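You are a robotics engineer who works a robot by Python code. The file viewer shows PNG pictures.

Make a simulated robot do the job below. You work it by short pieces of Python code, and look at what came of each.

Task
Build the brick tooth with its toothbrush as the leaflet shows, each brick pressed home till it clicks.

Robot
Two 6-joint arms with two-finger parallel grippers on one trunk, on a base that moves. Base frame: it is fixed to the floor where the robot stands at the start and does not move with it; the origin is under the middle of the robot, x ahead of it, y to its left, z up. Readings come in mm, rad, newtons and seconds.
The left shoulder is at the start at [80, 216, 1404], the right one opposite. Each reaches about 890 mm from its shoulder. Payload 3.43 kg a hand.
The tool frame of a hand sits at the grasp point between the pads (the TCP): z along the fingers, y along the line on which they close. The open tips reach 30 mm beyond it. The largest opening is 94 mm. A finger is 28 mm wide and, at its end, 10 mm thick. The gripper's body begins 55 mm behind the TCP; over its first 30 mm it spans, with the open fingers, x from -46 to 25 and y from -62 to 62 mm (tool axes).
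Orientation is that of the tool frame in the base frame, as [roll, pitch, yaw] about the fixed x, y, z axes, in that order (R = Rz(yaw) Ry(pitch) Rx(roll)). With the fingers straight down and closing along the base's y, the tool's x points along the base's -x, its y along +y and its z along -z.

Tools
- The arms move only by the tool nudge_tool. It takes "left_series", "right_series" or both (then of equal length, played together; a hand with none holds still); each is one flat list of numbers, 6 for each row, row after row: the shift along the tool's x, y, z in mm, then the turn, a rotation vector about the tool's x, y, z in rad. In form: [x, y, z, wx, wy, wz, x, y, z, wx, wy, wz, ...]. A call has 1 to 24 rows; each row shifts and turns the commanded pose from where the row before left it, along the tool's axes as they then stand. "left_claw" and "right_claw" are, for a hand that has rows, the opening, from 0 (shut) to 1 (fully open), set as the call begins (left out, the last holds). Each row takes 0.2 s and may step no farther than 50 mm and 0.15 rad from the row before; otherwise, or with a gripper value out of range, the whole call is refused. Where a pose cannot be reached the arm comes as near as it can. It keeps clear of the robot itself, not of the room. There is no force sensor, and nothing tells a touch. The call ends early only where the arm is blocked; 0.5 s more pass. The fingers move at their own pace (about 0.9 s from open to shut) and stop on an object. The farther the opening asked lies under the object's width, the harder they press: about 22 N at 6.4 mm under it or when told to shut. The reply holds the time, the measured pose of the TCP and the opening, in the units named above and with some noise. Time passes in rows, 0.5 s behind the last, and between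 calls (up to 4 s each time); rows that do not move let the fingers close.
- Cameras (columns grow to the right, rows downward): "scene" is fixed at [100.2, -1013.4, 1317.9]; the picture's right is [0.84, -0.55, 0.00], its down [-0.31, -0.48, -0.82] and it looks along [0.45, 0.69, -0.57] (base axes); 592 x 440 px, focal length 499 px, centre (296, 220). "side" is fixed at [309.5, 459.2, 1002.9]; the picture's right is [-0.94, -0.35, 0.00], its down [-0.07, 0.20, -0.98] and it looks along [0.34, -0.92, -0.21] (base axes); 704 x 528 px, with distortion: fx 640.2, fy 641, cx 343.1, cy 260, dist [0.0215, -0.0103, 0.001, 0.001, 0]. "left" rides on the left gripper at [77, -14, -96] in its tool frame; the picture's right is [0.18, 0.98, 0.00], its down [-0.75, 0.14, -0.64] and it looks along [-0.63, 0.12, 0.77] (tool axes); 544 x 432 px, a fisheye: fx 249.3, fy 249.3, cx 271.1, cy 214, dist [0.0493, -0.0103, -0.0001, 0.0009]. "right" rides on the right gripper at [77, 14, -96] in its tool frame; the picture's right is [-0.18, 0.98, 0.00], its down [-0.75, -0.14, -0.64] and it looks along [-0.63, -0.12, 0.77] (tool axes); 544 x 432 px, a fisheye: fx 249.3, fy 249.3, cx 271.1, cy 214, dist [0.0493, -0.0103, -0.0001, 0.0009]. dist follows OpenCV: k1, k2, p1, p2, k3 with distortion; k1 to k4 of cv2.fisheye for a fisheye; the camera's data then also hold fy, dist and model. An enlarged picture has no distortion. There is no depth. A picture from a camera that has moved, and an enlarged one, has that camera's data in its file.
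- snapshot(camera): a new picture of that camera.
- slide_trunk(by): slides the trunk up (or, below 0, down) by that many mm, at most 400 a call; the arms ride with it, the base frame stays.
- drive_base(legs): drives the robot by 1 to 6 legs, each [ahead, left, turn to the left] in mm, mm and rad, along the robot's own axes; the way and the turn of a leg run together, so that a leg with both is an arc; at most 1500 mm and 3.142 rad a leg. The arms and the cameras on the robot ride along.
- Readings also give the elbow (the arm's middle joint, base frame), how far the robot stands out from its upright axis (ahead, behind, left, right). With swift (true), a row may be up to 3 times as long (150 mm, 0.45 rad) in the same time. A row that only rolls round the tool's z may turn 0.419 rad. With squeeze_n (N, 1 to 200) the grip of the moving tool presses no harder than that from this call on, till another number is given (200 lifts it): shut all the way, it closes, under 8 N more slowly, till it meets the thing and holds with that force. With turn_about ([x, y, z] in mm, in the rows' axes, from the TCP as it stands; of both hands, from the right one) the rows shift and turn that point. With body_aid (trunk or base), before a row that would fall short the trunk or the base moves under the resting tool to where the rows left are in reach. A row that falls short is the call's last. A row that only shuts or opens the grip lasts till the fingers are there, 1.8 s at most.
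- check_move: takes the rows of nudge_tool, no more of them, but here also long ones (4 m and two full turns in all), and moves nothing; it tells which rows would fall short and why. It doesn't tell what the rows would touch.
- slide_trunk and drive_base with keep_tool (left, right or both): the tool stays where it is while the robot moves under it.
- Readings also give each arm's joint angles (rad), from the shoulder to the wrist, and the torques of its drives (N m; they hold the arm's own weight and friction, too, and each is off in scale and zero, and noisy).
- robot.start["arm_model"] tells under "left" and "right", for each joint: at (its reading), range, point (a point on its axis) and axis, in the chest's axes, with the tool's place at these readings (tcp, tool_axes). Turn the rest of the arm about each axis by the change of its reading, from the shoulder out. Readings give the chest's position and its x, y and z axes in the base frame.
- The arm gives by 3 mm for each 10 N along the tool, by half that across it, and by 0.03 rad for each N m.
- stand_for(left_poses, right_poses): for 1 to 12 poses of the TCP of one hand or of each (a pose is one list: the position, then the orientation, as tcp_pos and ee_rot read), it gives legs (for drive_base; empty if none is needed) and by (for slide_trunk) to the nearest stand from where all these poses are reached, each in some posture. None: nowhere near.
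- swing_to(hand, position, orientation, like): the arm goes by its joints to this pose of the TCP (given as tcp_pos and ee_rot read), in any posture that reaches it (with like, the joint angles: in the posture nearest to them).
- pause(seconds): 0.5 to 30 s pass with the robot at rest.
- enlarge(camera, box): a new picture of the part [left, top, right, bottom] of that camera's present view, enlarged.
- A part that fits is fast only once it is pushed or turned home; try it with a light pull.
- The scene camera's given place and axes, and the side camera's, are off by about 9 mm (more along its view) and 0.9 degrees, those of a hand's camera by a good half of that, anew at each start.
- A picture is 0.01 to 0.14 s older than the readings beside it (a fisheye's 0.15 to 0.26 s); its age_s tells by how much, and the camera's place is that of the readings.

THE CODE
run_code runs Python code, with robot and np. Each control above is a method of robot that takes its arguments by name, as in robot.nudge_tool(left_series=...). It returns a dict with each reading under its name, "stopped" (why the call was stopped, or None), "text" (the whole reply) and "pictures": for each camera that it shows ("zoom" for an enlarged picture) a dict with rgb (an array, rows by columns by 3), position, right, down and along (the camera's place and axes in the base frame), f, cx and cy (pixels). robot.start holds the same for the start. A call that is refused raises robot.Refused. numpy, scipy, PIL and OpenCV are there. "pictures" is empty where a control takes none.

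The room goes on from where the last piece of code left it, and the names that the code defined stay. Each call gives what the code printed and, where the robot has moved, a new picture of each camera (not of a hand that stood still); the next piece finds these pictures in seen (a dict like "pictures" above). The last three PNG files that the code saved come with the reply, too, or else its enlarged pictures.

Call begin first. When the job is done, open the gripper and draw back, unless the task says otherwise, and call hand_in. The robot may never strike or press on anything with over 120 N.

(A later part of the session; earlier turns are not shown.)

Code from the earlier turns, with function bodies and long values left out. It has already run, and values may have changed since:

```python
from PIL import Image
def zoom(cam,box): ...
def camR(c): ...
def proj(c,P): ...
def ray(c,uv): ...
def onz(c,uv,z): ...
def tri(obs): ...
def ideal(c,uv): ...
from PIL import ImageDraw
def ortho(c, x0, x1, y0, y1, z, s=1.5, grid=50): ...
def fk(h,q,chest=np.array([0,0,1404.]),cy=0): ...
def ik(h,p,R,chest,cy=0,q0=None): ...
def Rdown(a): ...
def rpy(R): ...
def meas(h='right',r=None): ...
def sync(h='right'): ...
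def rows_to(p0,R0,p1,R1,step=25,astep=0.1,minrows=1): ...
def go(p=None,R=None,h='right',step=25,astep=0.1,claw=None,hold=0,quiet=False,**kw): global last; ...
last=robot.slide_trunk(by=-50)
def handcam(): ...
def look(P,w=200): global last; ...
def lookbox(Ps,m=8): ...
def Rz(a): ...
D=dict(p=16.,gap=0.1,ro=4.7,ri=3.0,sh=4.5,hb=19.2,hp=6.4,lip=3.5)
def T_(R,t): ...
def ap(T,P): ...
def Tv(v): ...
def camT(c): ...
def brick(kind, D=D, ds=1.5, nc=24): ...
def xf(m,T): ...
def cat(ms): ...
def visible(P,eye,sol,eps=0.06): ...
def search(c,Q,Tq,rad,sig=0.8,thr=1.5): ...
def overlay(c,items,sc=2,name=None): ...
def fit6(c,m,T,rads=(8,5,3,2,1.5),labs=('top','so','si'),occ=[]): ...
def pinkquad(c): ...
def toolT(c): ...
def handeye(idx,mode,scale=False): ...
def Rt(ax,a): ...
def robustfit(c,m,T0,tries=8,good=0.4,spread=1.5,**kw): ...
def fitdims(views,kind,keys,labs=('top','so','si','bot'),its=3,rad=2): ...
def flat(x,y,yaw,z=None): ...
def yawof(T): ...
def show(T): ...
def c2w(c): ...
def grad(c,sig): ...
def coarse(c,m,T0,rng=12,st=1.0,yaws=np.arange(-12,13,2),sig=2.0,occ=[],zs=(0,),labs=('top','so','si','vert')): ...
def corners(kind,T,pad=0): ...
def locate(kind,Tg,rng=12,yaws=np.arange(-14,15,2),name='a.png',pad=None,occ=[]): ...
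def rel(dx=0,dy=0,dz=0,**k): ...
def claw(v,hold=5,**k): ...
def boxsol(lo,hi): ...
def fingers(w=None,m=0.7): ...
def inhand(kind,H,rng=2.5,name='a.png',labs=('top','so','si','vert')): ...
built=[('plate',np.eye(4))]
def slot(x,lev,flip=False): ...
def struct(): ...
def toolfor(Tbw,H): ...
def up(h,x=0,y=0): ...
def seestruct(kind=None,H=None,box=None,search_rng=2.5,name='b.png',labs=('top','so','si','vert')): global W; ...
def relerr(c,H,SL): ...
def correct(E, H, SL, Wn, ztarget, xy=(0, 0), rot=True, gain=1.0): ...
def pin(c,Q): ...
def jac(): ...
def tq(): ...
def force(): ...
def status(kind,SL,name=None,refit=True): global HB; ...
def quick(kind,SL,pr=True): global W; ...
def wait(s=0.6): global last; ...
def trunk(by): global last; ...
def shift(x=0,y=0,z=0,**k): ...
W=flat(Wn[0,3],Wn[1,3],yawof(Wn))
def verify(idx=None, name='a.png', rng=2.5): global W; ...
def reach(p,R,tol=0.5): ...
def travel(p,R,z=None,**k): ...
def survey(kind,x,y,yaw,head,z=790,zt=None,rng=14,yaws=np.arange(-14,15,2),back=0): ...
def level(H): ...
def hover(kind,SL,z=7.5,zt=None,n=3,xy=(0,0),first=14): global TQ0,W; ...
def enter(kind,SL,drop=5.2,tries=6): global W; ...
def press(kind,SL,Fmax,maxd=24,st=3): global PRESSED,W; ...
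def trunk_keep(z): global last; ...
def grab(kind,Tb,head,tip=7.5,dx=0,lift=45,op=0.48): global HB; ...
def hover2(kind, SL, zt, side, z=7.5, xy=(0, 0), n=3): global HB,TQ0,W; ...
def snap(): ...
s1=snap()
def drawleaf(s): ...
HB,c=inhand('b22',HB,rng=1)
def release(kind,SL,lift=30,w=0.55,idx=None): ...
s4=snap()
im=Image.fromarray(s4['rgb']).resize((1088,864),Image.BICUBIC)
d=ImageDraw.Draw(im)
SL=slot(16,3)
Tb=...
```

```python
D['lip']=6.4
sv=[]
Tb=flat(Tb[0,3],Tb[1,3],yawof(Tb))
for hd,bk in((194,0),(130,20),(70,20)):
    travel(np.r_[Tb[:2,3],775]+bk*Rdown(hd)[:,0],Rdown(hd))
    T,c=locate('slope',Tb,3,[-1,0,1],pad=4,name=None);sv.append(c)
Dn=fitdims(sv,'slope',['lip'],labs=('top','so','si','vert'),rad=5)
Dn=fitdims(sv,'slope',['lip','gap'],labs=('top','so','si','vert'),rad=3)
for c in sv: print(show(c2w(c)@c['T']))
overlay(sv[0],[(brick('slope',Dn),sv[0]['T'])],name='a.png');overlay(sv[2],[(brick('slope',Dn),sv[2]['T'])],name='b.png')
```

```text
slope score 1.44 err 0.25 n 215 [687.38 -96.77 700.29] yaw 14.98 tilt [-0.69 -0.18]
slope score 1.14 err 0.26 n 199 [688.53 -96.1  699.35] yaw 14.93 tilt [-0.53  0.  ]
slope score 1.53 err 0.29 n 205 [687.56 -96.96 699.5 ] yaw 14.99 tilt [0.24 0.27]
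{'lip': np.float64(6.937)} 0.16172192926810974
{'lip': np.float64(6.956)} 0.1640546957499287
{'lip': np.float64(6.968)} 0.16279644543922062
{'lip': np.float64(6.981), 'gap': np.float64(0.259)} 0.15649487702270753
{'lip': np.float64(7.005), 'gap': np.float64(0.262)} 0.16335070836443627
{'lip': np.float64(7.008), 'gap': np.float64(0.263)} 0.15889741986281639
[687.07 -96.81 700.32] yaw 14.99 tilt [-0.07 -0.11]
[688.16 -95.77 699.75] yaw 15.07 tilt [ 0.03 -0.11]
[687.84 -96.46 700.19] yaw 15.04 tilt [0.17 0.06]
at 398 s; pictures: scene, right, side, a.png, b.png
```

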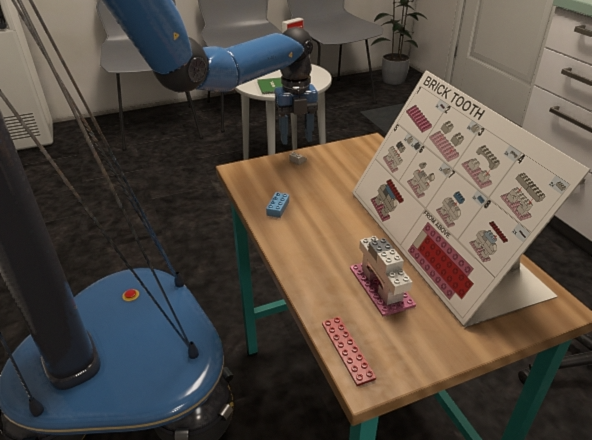

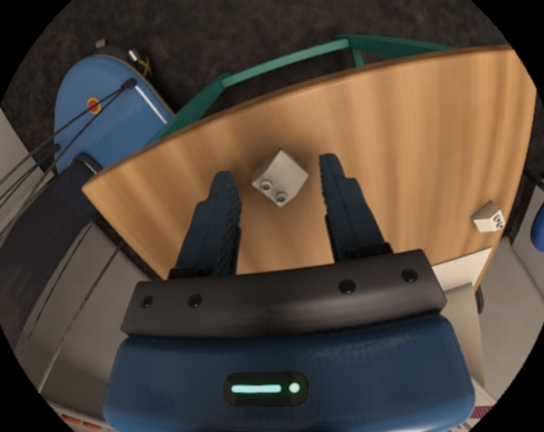

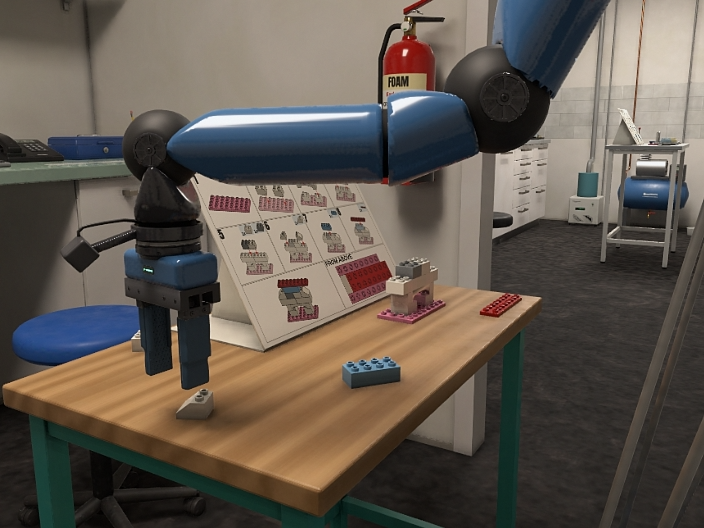

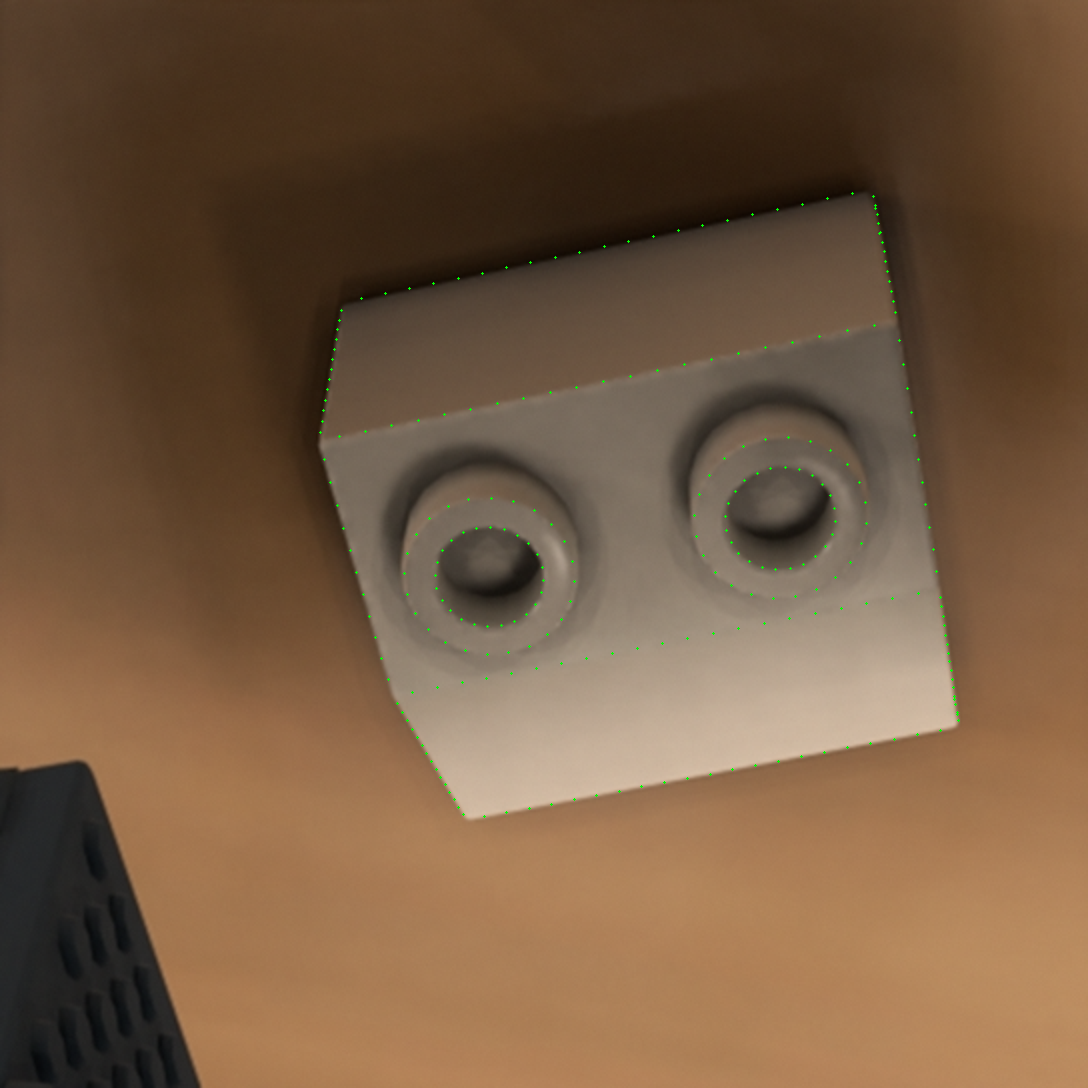

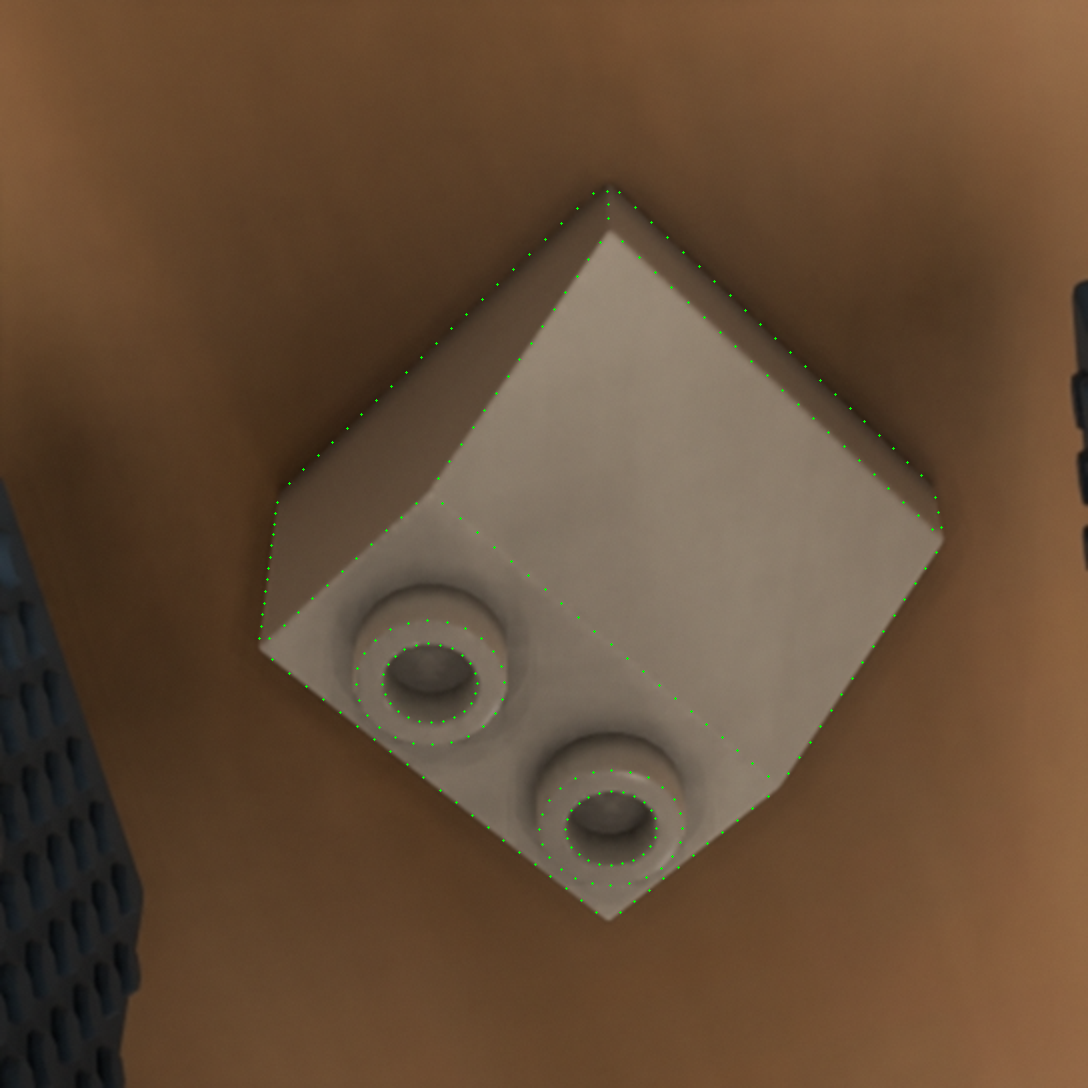

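```python
D['lip']=7.0
def enter(kind,SL,drop=5.2,tries=6):
    global W
    for i in range(tries):
        shift(z=-drop,step=2.0);wait(0.8);Wn,c,E=quick(kind,SL);print('  F',force())
        W=flat(Wn[0,3],Wn[1,3],yawof(Wn))
        if E[2,3]<3.9: return True
        shift(z=drop);shift(*(SL[:3,:3]@np.r_[-0.3*E[:2,3],0]));wait(0.5)
    return False
Tb=flat(687.7,-96.4,15.0)
travel([687.7,-96.4,775],Rdown(195))
grab('slope',Tb,195,tip=3.5,dx=-1,lift=50)
travel([590,-300,865],Rdown(225),865)
SL=slot(-48,3,True)
hover2('slope',SL,865,(3.5,0),xy=(0.3,0))
```

```text
slope score 1.30 err 0.24 n 213 [686.73 -96.57 700.04] yaw 14.90 tilt [-0.   -0.08]
   grip point in tool [ 0.15 -0.93 64.24] yaw -0.17
slope score 1.15 err 0.26 n 221 [687.4  -97.4  699.81] yaw 14.93 tilt [-0.02 -0.09]
   grip point in tool [-0.38 -0.9  39.54] yaw 0.38
slope score 1.12 err 0.30 n 213 [687.14 -96.22 701.03] yaw 14.93 tilt [ 0.01 -0.  ]
   before closing [-0.49 -0.15 34.14] yaw 179.88 tilt [0.37 0.11]
   width 31.1
in hand score 1.23 err 0.39 n 197 [-1.19 -0.07 34.34] yaw -179.69 tilt [0.48 0.13] pitch/roll [0.48 0.13]
   width 31.1
in hand score 1.34 err 0.35 n 197 [-0.67  0.14 33.53] yaw -179.84 tilt [0.5  0.02] pitch/roll [0.5  0.02]
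struct score 2.04 err 0.24 n 1429 f 542 [ 562.98 -557.18  701.79] yaw -102.99 tilt [ 0.05 -0.04]
  brick vs slot [ 4.24  1.07 30.13] rot deg [ 0.29 -0.1   0.18]
right at [ 573.8 -508.   805.7] err [ 0.66  1.03 -1.43] rot err mrad [-0.14  3.51  3.61] w 31.1 chest 1354.8
struct score 2.14 err 0.26 n 1262 f 490 [ 562.14 -557.04  700.45] yaw -102.92 tilt [0.14 0.03]
  brick vs slot [ 2.44 -0.18  8.33] rot deg [-0.12  0.05  0.18]
right at [ 573.1 -510.5  804.5] err [ 0.55  0.62 -1.8 ] rot err mrad [-1.48  1.61  6.79] w 31.1 chest 1354.8
  E [0.58 0.21 7.67] [-0.11  0.04  0.19] e 0.27 read-cmd [-0.8   0.69 -2.2 ]
  E [0.57 0.16 7.73] [-0.12  0.04  0.19] e 0.27 read-cmd [-0.94  0.59 -2.01]
  E [0.57 0.17 7.71] [-0.12  0.04  0.19] e 0.26 read-cmd [-1.03  0.53 -1.93]
at 426 s; pictures: scene, right, side, a.png, b.png
```

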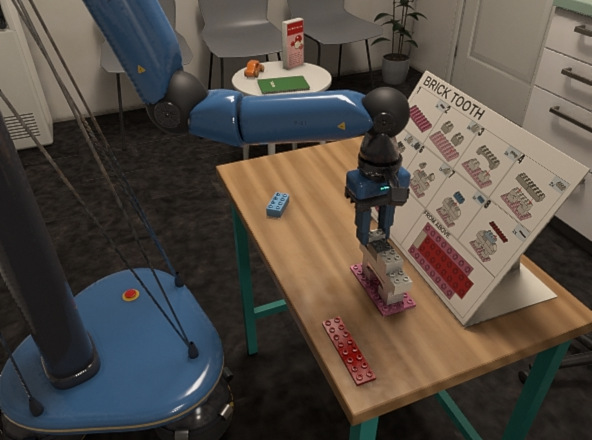

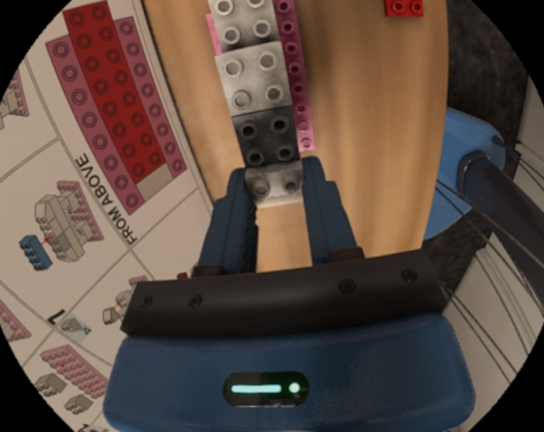

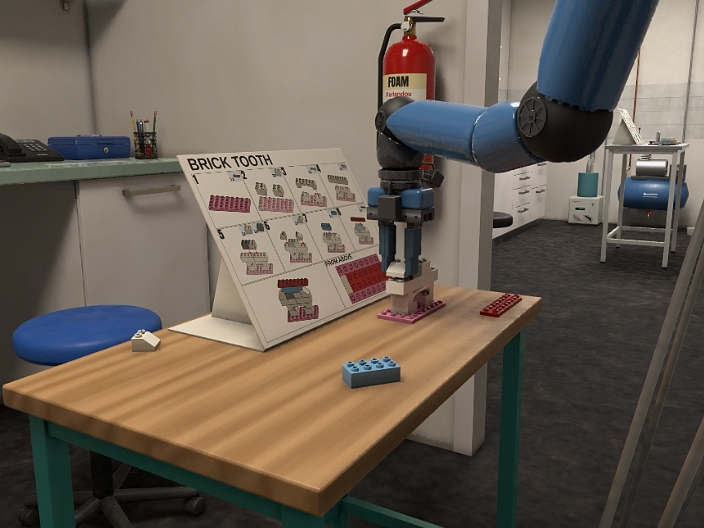

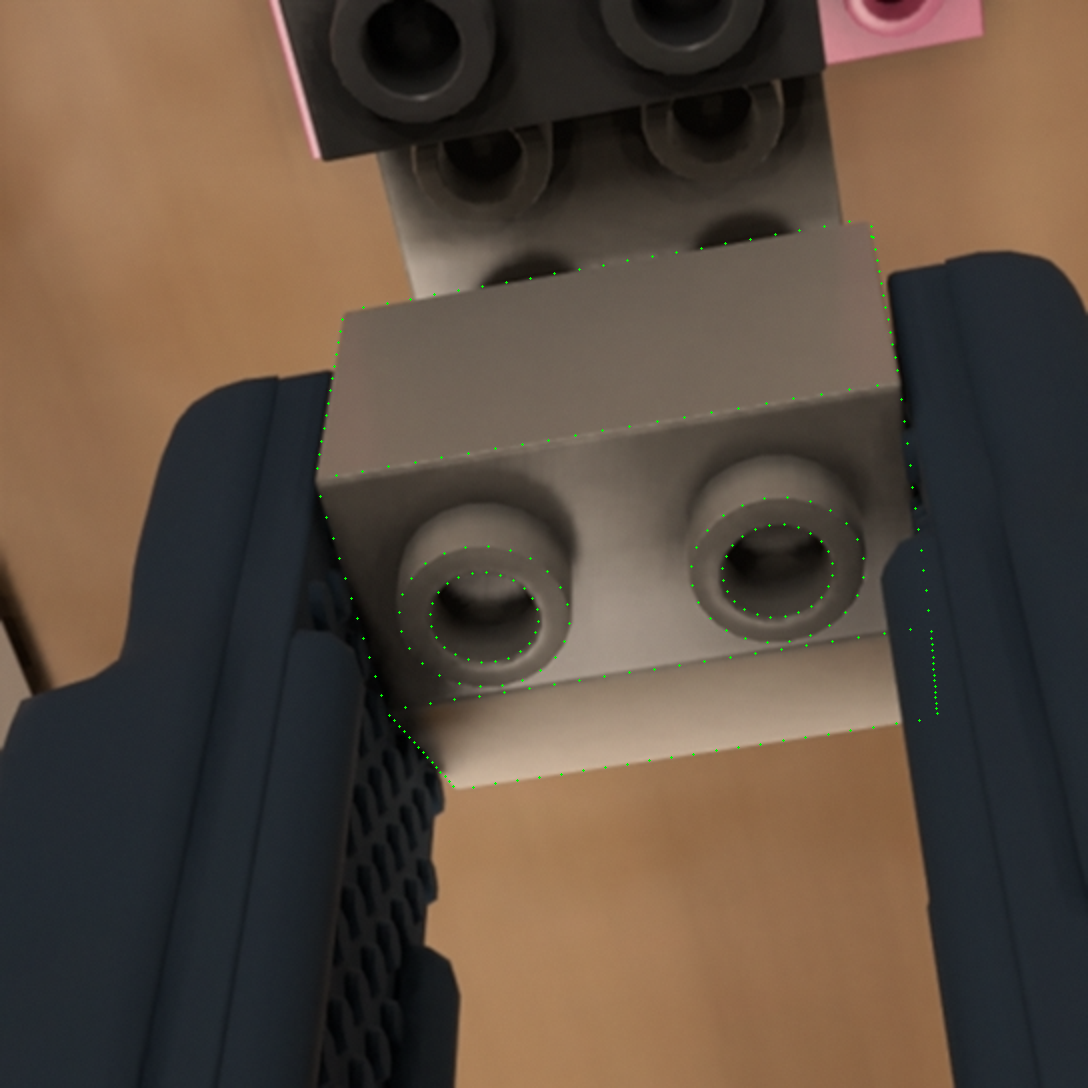

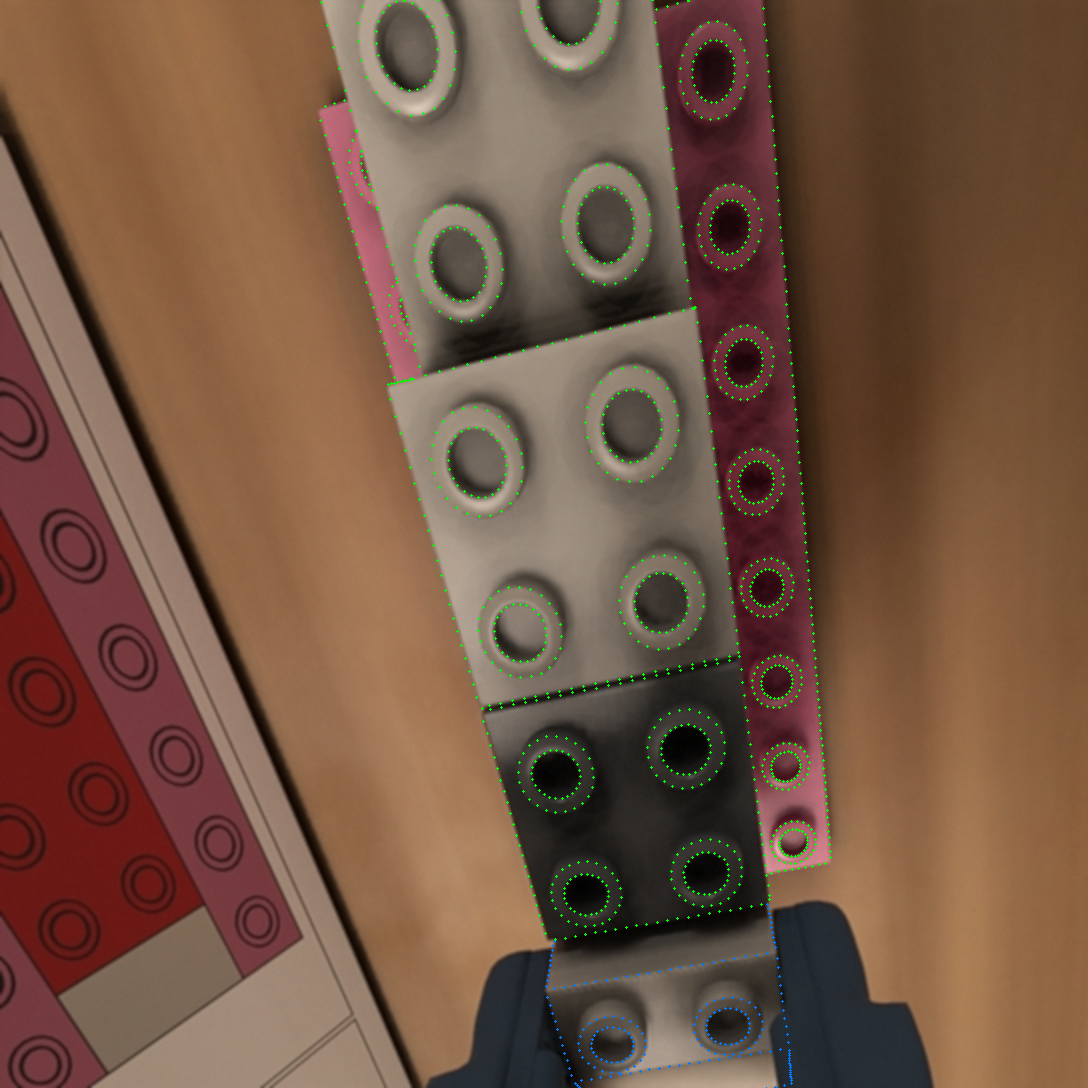

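```python
if enter('slope',SL,tries=3):
    E=press('slope',SL,17)
    H,c=inhand('slope',HB,name='a.png');Wn,c=seestruct('slope',H,name=None);E=relerr(c,H,SL)
z=zoom('side',[355,235,485,335]);Image.fromarray(z['rgb']).save('b.png')
```

```text
E [0.2  0.06 3.35] [-0.14  0.03  0.03] e 0.29 read-cmd [-0.98  0.    0.52]
  F [-0.27  0.02  1.43]
  E [0.21 0.05 2.86] [-0.17  0.09  0.03] e 0.29 read-cmd [-1.1   0.08  3.02]
  d 3 F [-1.4   0.75  6.61]
  E [0.18 0.01 1.13] [-0.21  0.12  0.02] e 0.29 read-cmd [-0.86  0.35  5.12]
  d 6 F [-2.05  1.35  9.59]
  E [ 0.18 -0.01 -0.09] [-0.19  0.09  0.03] e 0.28 read-cmd [-0.97 -0.5   6.82]
  d 9 F [-2.97  1.6  12.76]
  E [ 0.19 -0.   -0.23] [-0.13  0.01  0.04] e 0.28 read-cmd [-0.99 -0.4   9.62]
  d 12 F [-4.27  2.22 18.5 ]
in hand score 1.20 err 0.37 n 176 [-0.75  0.08 33.7 ] yaw -179.84 tilt [ 0.54 -0.02] pitch/roll [ 0.54 -0.02]
struct score 1.99 err 0.28 n 1254 f 472 [ 561.91 -557.7   700.89] yaw -102.76 tilt [0.13 0.13]
  brick vs slot [ 0.26 -0.06 -0.4 ] rot deg [-0.09 -0.03  0.05]
at 433 s; pictures: scene, right, side, a.png, b.png
```

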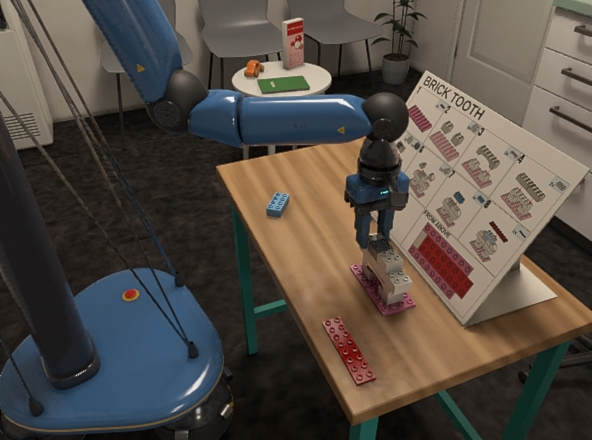

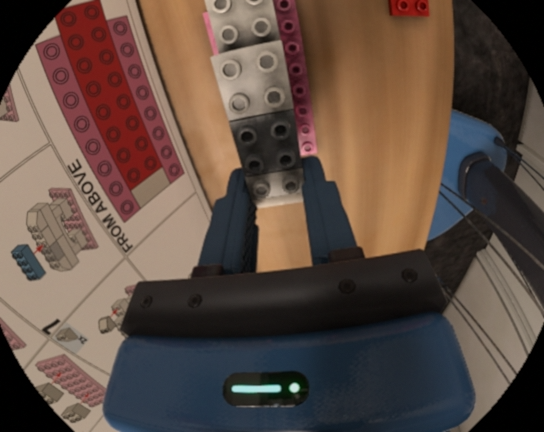

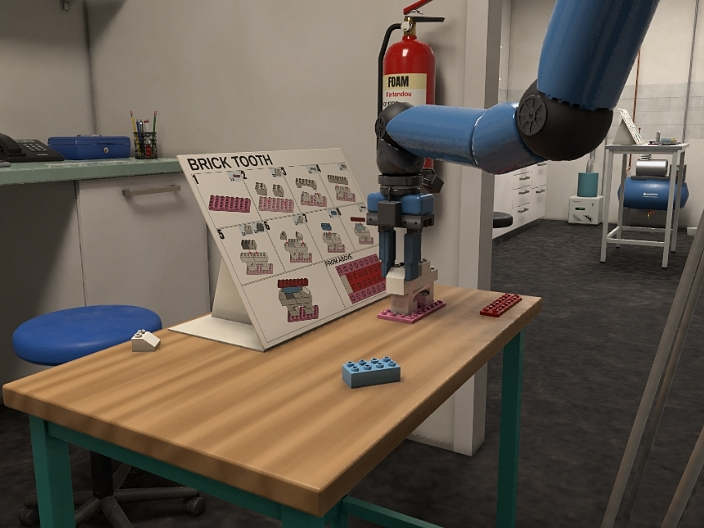

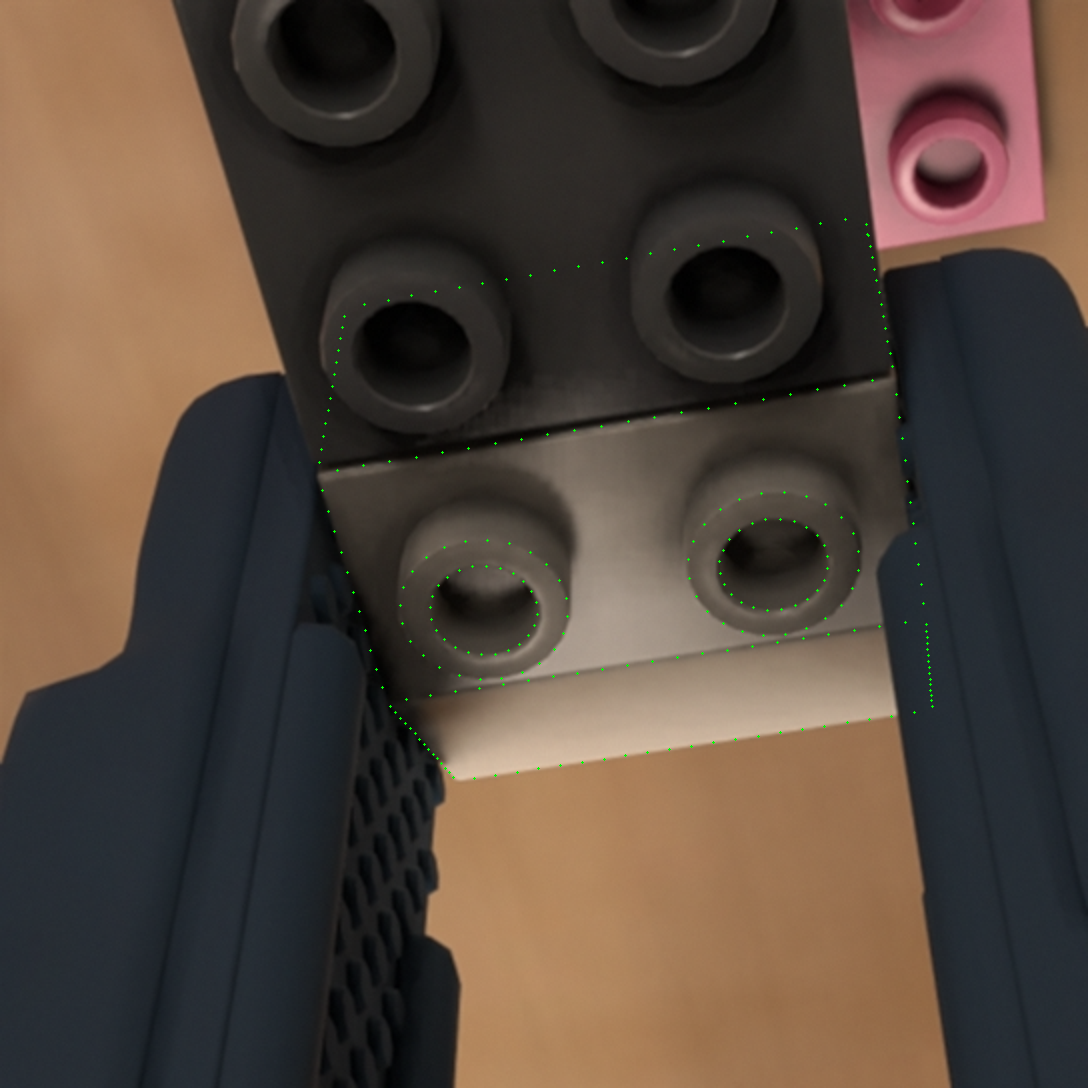

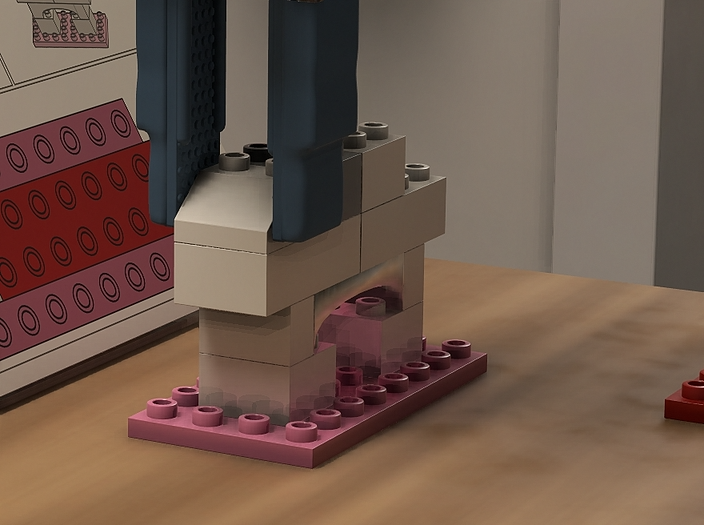

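```python
c=release('slope',SL,lift=35)
travel([590,-300,850],Rdown(190),850)
travel([765,-140,795],Rdown(110),850)
trunk_keep(1210)
travel([855,-200,790],Rdown(100))
Tb,c=locate('slope',flat(866,-256,205),14,np.arange(-30,31,2))
```

```text
struct score 2.11 err 0.24 n 1637 f 509 [ 562.57 -557.73  701.4 ] yaw -103.39 tilt [0.07 0.14]
    0 plate top centre off [-0.01  0.01 -0.24] rot [-0.28 -0.02  0.03] e 0.21 n 612
    8 slope top centre off [ 0.67 -0.07 -1.13] rot [-0.23 -0.24  0.  ] e 0.18 n 213
trunk [162.5, -0.2, 1212.0] tool err [1.1 1.8 0.4] [ 3.73  7.3  -1.85]
slope score 1.48 err 0.12 n 227 [ 870.8  -258.61  699.72] yaw -158.49 tilt [ 0.1  -0.04]
at 451 s; pictures: scene, right, left, side, a.png
```

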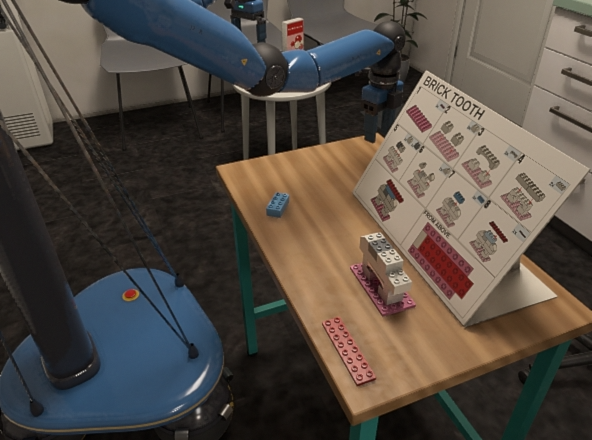

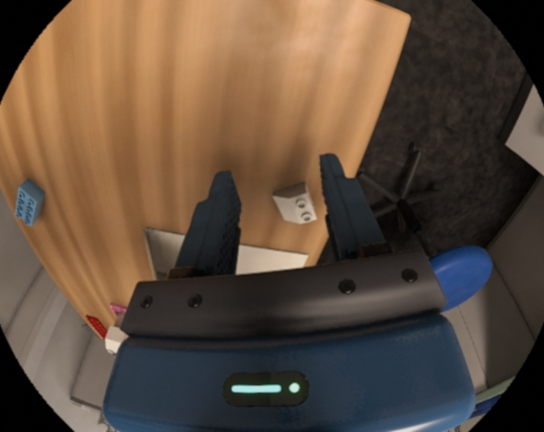

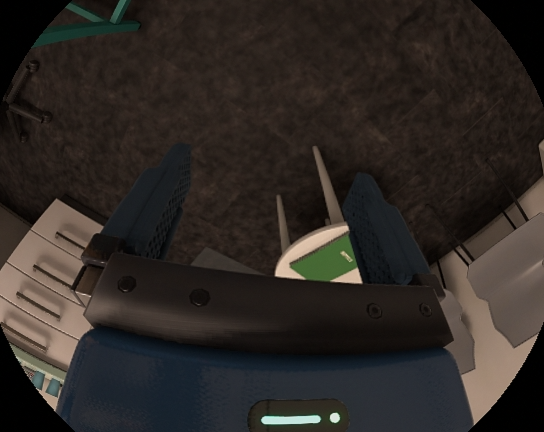

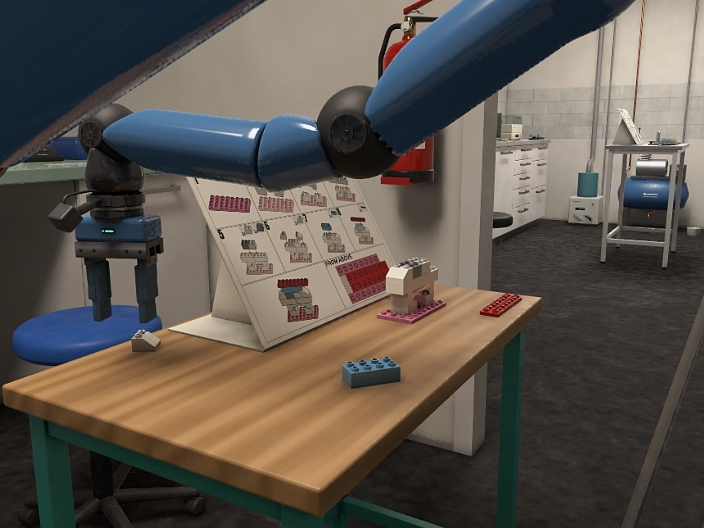

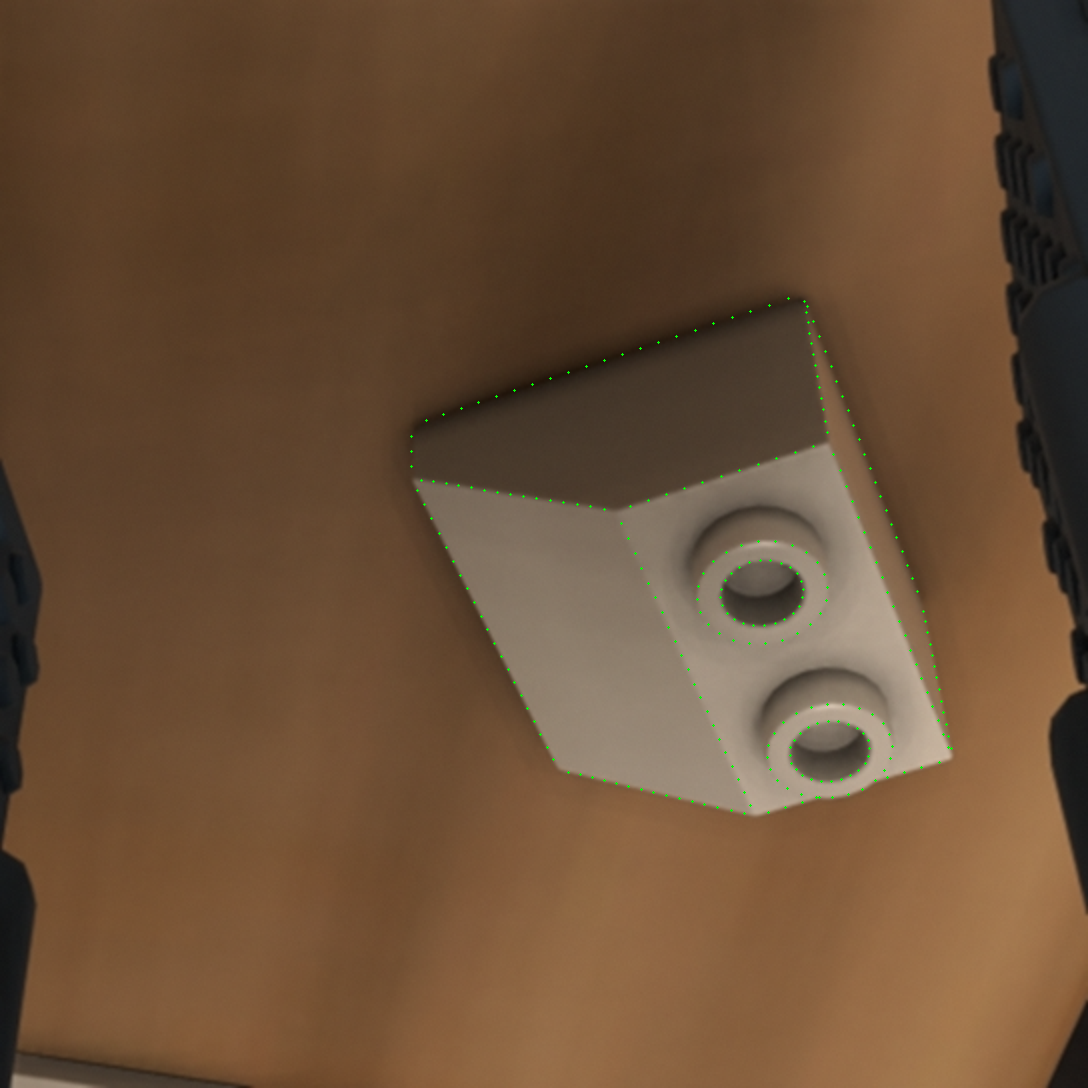

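```python
Tb=flat(Tb[0,3],Tb[1,3],yawof(Tb))
trunk_keep(1185)
travel([865,-205,780],Rdown(21.5))
print(last['right_joint angles'],last['right_elbow'])
for p in ([872,-258,765],[872,-258,733]): print(ik('right',np.array(p),Rdown(21.5),np.array(last['chest position']),q0=last['right_joint angles']))
go([872,-240,775],step=10);wait()
print(last['right_joint angles'],last['right_elbow'],last['right_joint torques'])
```

```text
trunk [162.7, 0.6, 1181.0] tool err [-0.4  2.1 -0.3] [6.44 3.78 3.68]
[-0.017, 0.871, 0.0, 0.838, 0.002, -1.709, 2.782] [542.3, -209.9, 977.5]
(array([ 0.07,  0.93,  0.  ,  0.69, -0.  , -1.61,  2.7 ]), np.float64(1.7897303574601172e-11))
(array([ 0.07,  0.96,  0.  ,  0.52, -0.  , -1.48,  2.7 ]), np.float64(2.61695281082014e-13))
right at [ 869.8 -238.3  775.5] err [-2.2  1.7  0.5] rot err mrad [2.78 0.02 2.76] w 52.0 chest 1181.0
[0.04, 0.906, 0.0, 0.756, 0.002, -1.663, 2.724] [551.8, -227.7, 990.1] [0.05, 19.58, -0.14, 7.16, -0.14, -0.02, -0.13]
at 459 s; pictures: scene, right, left, side
```

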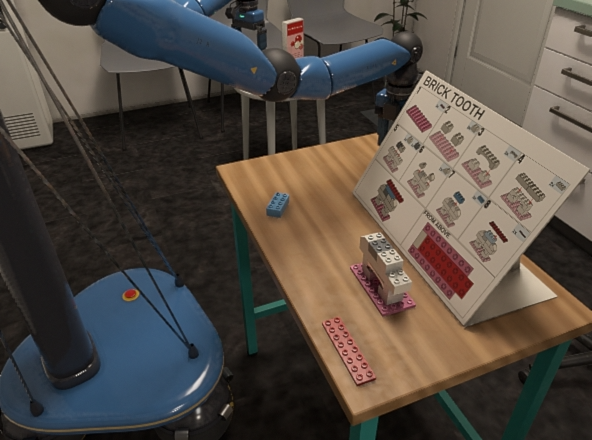

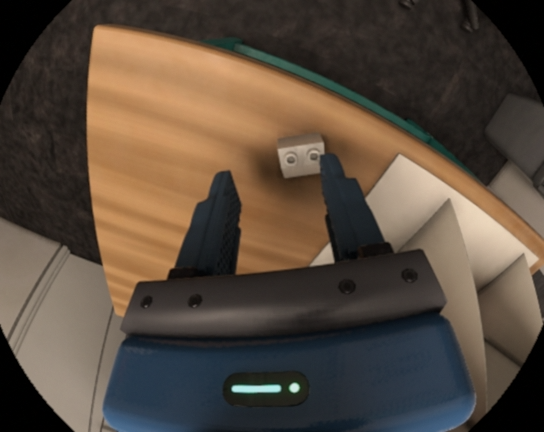

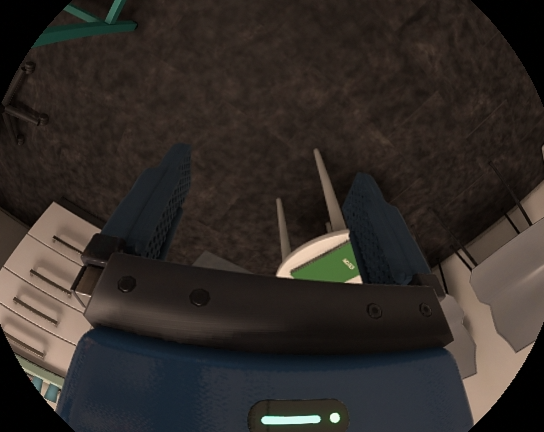

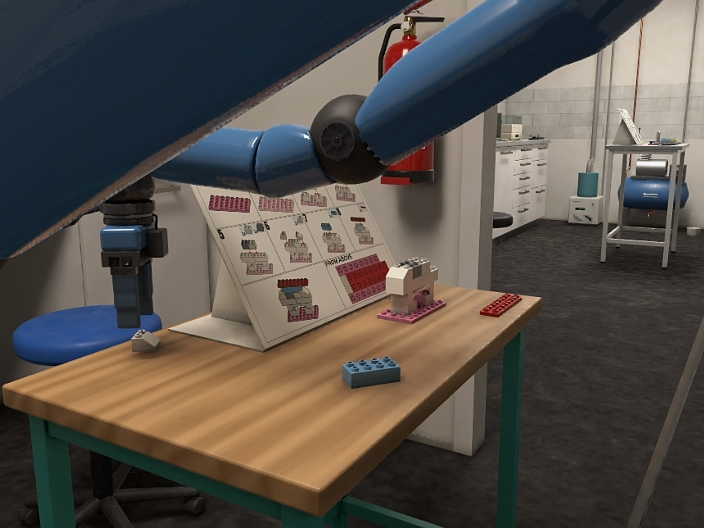

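```python
grab('slope',Tb,21.5,tip=3.5,dx=-1,lift=45)
go([860,-200,790],step=15,quiet=True);wait()
go(R=Rdown(80),astep=0.14,quiet=True);wait()
trunk_keep(1215)
go([765,-140,795],Rdown(100),quiet=True);wait()
trunk_keep(1353)
travel([600,-300,865],Rdown(90),865)
SL=slot(48,3)
hover2('slope',SL,865,(3.5,0),xy=(0.3,0))
```

```text
slope score 1.99 err 0.14 n 230 [ 870.96 -257.61  700.11] yaw -158.55 tilt [0.03 0.08]
   grip point in tool [ 0.13  1.15 65.37] yaw 0.22
slope score 1.83 err 0.15 n 228 [ 871.03 -258.02  700.32] yaw -158.48 tilt [0.15 0.08]
   grip point in tool [ 0.74 -0.21 38.32] yaw -0.31
slope score 1.79 err 0.15 n 235 [ 870.32 -257.99  701.76] yaw -158.47 tilt [0.12 0.23]
   before closing [-1.44  0.32 33.23] yaw -179.79 tilt [ 0.02 -0.28]
   width 31.0
in hand score 1.38 err 0.22 n 206 [-1.92  0.16 34.14] yaw -179.95 tilt [ 0.09 -0.39] pitch/roll [ 0.09 -0.39]
   width 31.0
trunk [163.5, 1.3, 1213.8] tool err [0.4 1.8 0.3] [ 0.98  5.51 -3.26]
trunk [162.0, 0.5, 1355.6] tool err [0.2 1.  1.8] [0.7  1.74 5.67]
in hand score 1.64 err 0.26 n 196 [-2.01  0.11 34.3 ] yaw -179.86 tilt [ 0.07 -0.28] pitch/roll [ 0.07 -0.28]
struct score 2.44 err 0.22 n 1576 f 521 [ 562.   -557.46  699.94] yaw -103.30 tilt [0.19 0.05]
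  brick vs slot [ 2.81  1.88 30.53] rot deg [-0.13  0.4   0.06]
right at [ 550.3 -604.7  808.2] err [1.23 1.33 1.68] rot err mrad [3.5  4.39 6.09] w 31.0 chest 1355.6
struct score 2.53 err 0.21 n 1258 f 487 [ 561.67 -557.1   700.63] yaw -103.28 tilt [ 0.29 -0.04]
  brick vs slot [ 3.76 -0.54  8.74] rot deg [ 0.06 -0.18  0.08]
right at [ 552.3 -602.7  805.3] err [1.9  0.2  0.01] rot err mrad [0.17 4.09 7.49] w 31.0 chest 1355.6
  E [ 0.59 -0.24  7.47] [ 0.05 -0.17  0.07] e 0.22 read-cmd [-0.44  1.85  0.01]
  E [ 0.59 -0.24  7.47] [ 0.06 -0.17  0.07] e 0.22 read-cmd [-0.27  1.63 -0.  ]
  E [ 0.58 -0.23  7.49] [ 0.06 -0.17  0.07] e 0.22 read-cmd [-0.17  1.55 -0.01]
at 494 s; pictures: scene, right, left, side, a.png, b.png
```

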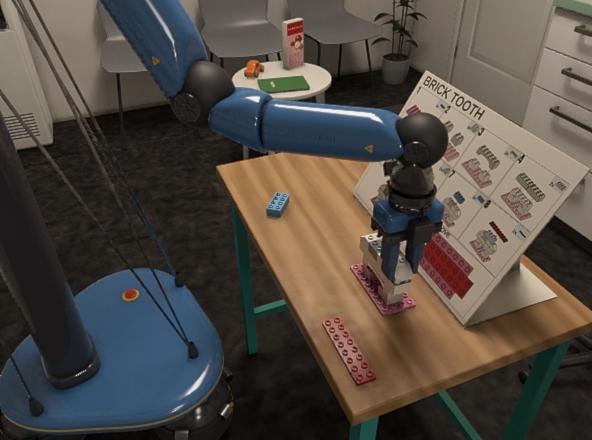

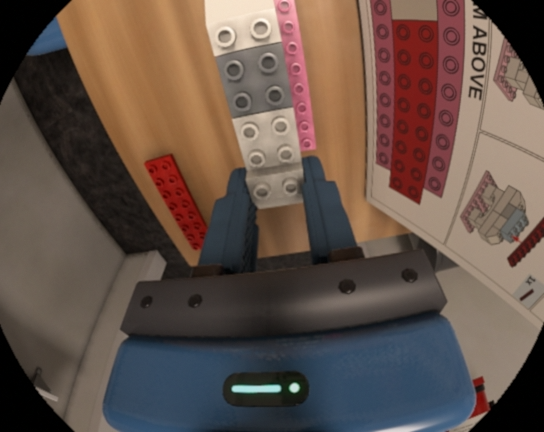

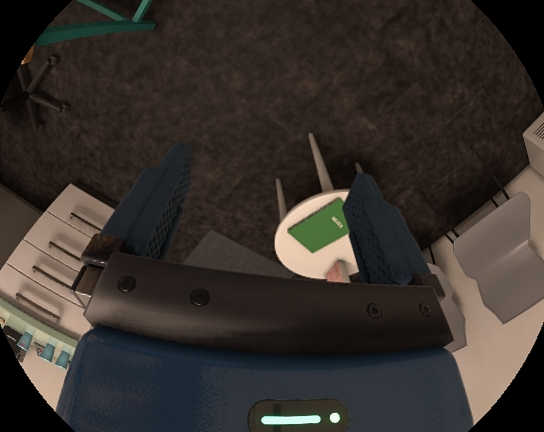

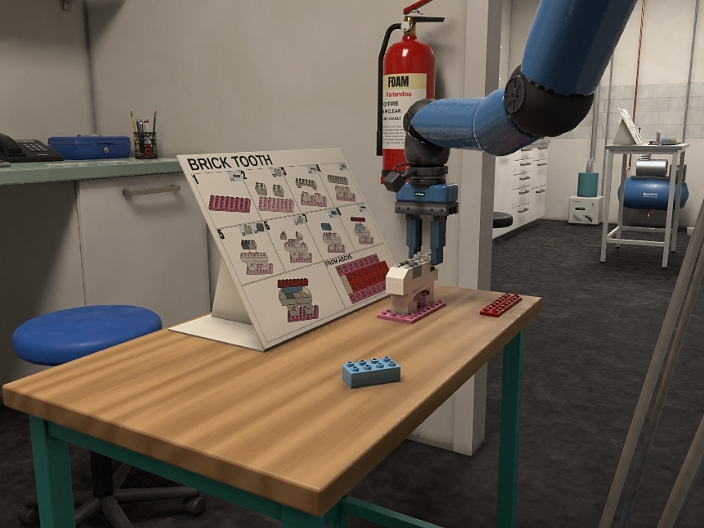

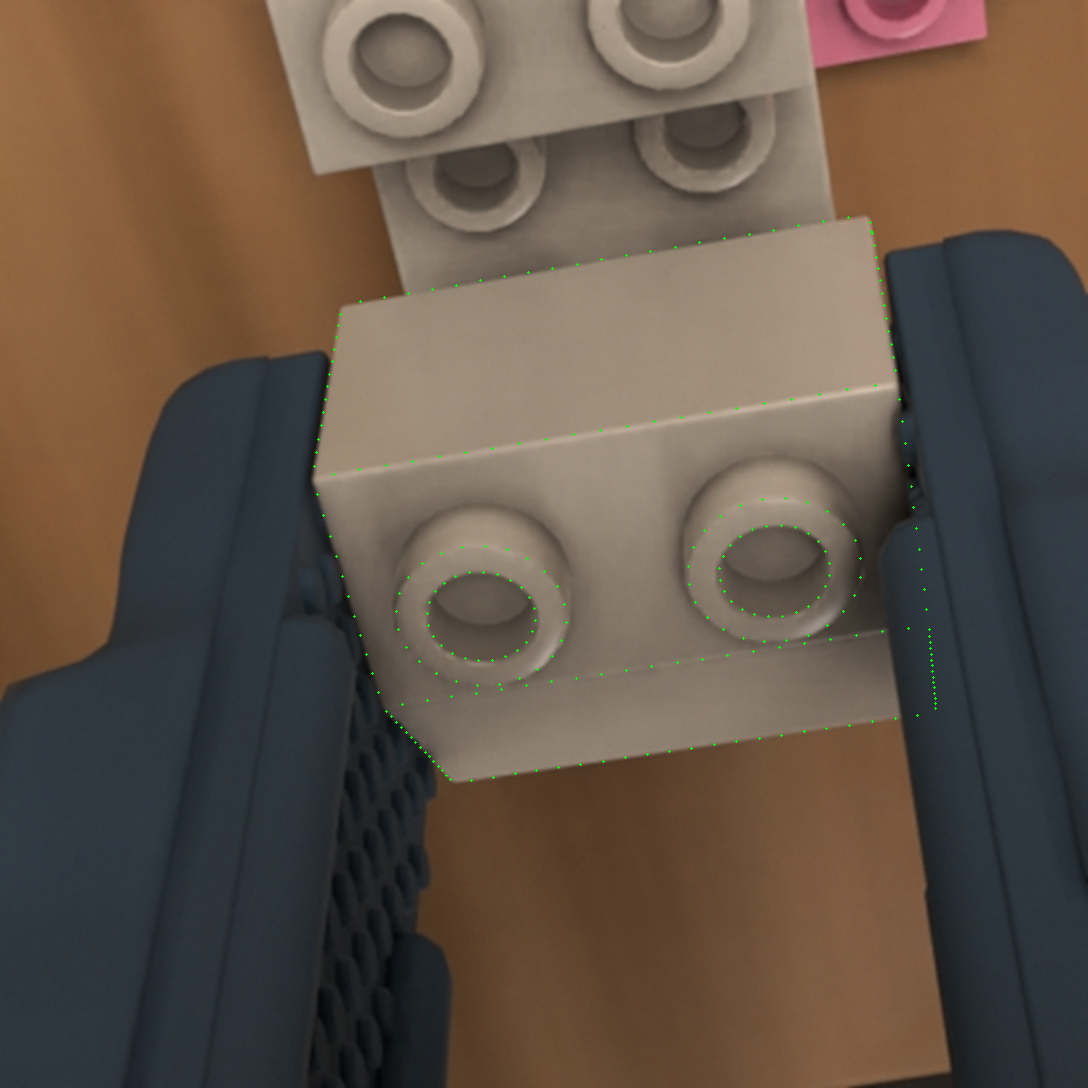

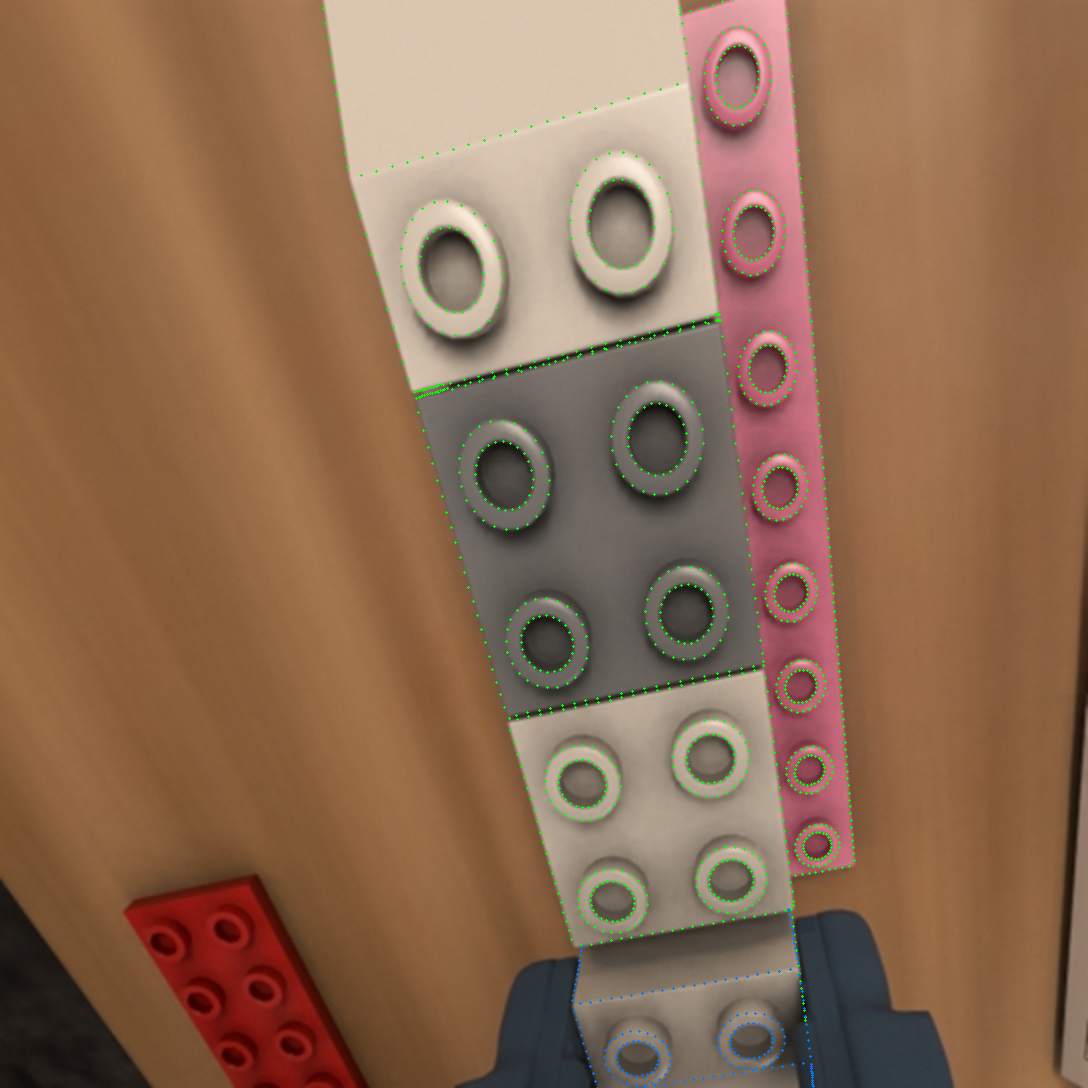

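```python
if enter('slope',SL,tries=4):
    E=press('slope',SL,17)
    H,c=inhand('slope',HB,name=None);Wn,c=seestruct('slope',H,name=None);E=relerr(c,H,SL)
    if E[2,3]<0.5: c=release('slope',SL,lift=35)
z=zoom('scene',[330,215,445,320]);Image.fromarray(z['rgb']).save('b.png')
```

```text
E [ 0.3  -0.07  3.19] [ 0.09 -0.21  0.11] e 0.22 read-cmd [0.08 0.3  1.19]
  F [ 0.51 -0.56  1.  ]
  E [ 0.32 -0.03  2.7 ] [ 0.11 -0.28  0.11] e 0.21 read-cmd [0.05 0.4  3.69]
  d 3 F [-0.99  0.48  5.6 ]
  E [ 0.31 -0.06  2.34] [ 0.11 -0.37  0.08] e 0.21 read-cmd [-1.9   1.28  5.19]
  d 6 F [-1.77  0.87  9.91]
  E [ 0.32 -0.04 -0.33] [ 0.22 -0.29  0.1 ] e 0.22 read-cmd [0.37 0.37 6.89]
  d 9 F [-1.41  1.21 11.08]
  E [ 0.32 -0.02 -0.34] [ 0.24 -0.29  0.1 ] e 0.22 read-cmd [0.37 0.37 9.89]
  d 12 F [-2.57  1.66 16.79]
  E [ 0.32 -0.02 -0.37] [ 0.26 -0.32  0.09] e 0.22 read-cmd [ 0.44  0.49 12.79]
  d 15 F [-3.72  2.96 23.03]
in hand score 1.59 err 0.21 n 177 [-2.13  0.06 34.44] yaw -179.91 tilt [ 0.04 -0.23] pitch/roll [ 0.04 -0.23]
struct score 2.35 err 0.22 n 1240 f 459 [ 561.44 -558.38  699.72] yaw -103.27 tilt [ 0.31 -0.05]
  brick vs slot [ 0.44 -0.06 -0.5 ] rot deg [ 0.21 -0.29  0.15]
struct score 2.22 err 0.22 n 1543 f 500 [ 561.51 -557.93  700.41] yaw -103.83 tilt [ 0.29 -0.04]
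    0 plate top centre off [ 0.01 -0.   -0.2 ] rot [-0.11 -0.17 -0.  ] e 0.15 n 540
    9 slope top centre off [ 0.14 -0.02 -0.15] rot [ 0.07 -0.38  0.09] e 0.14 n 212
at 508 s; pictures: scene, right, side, a.png, b.png
```

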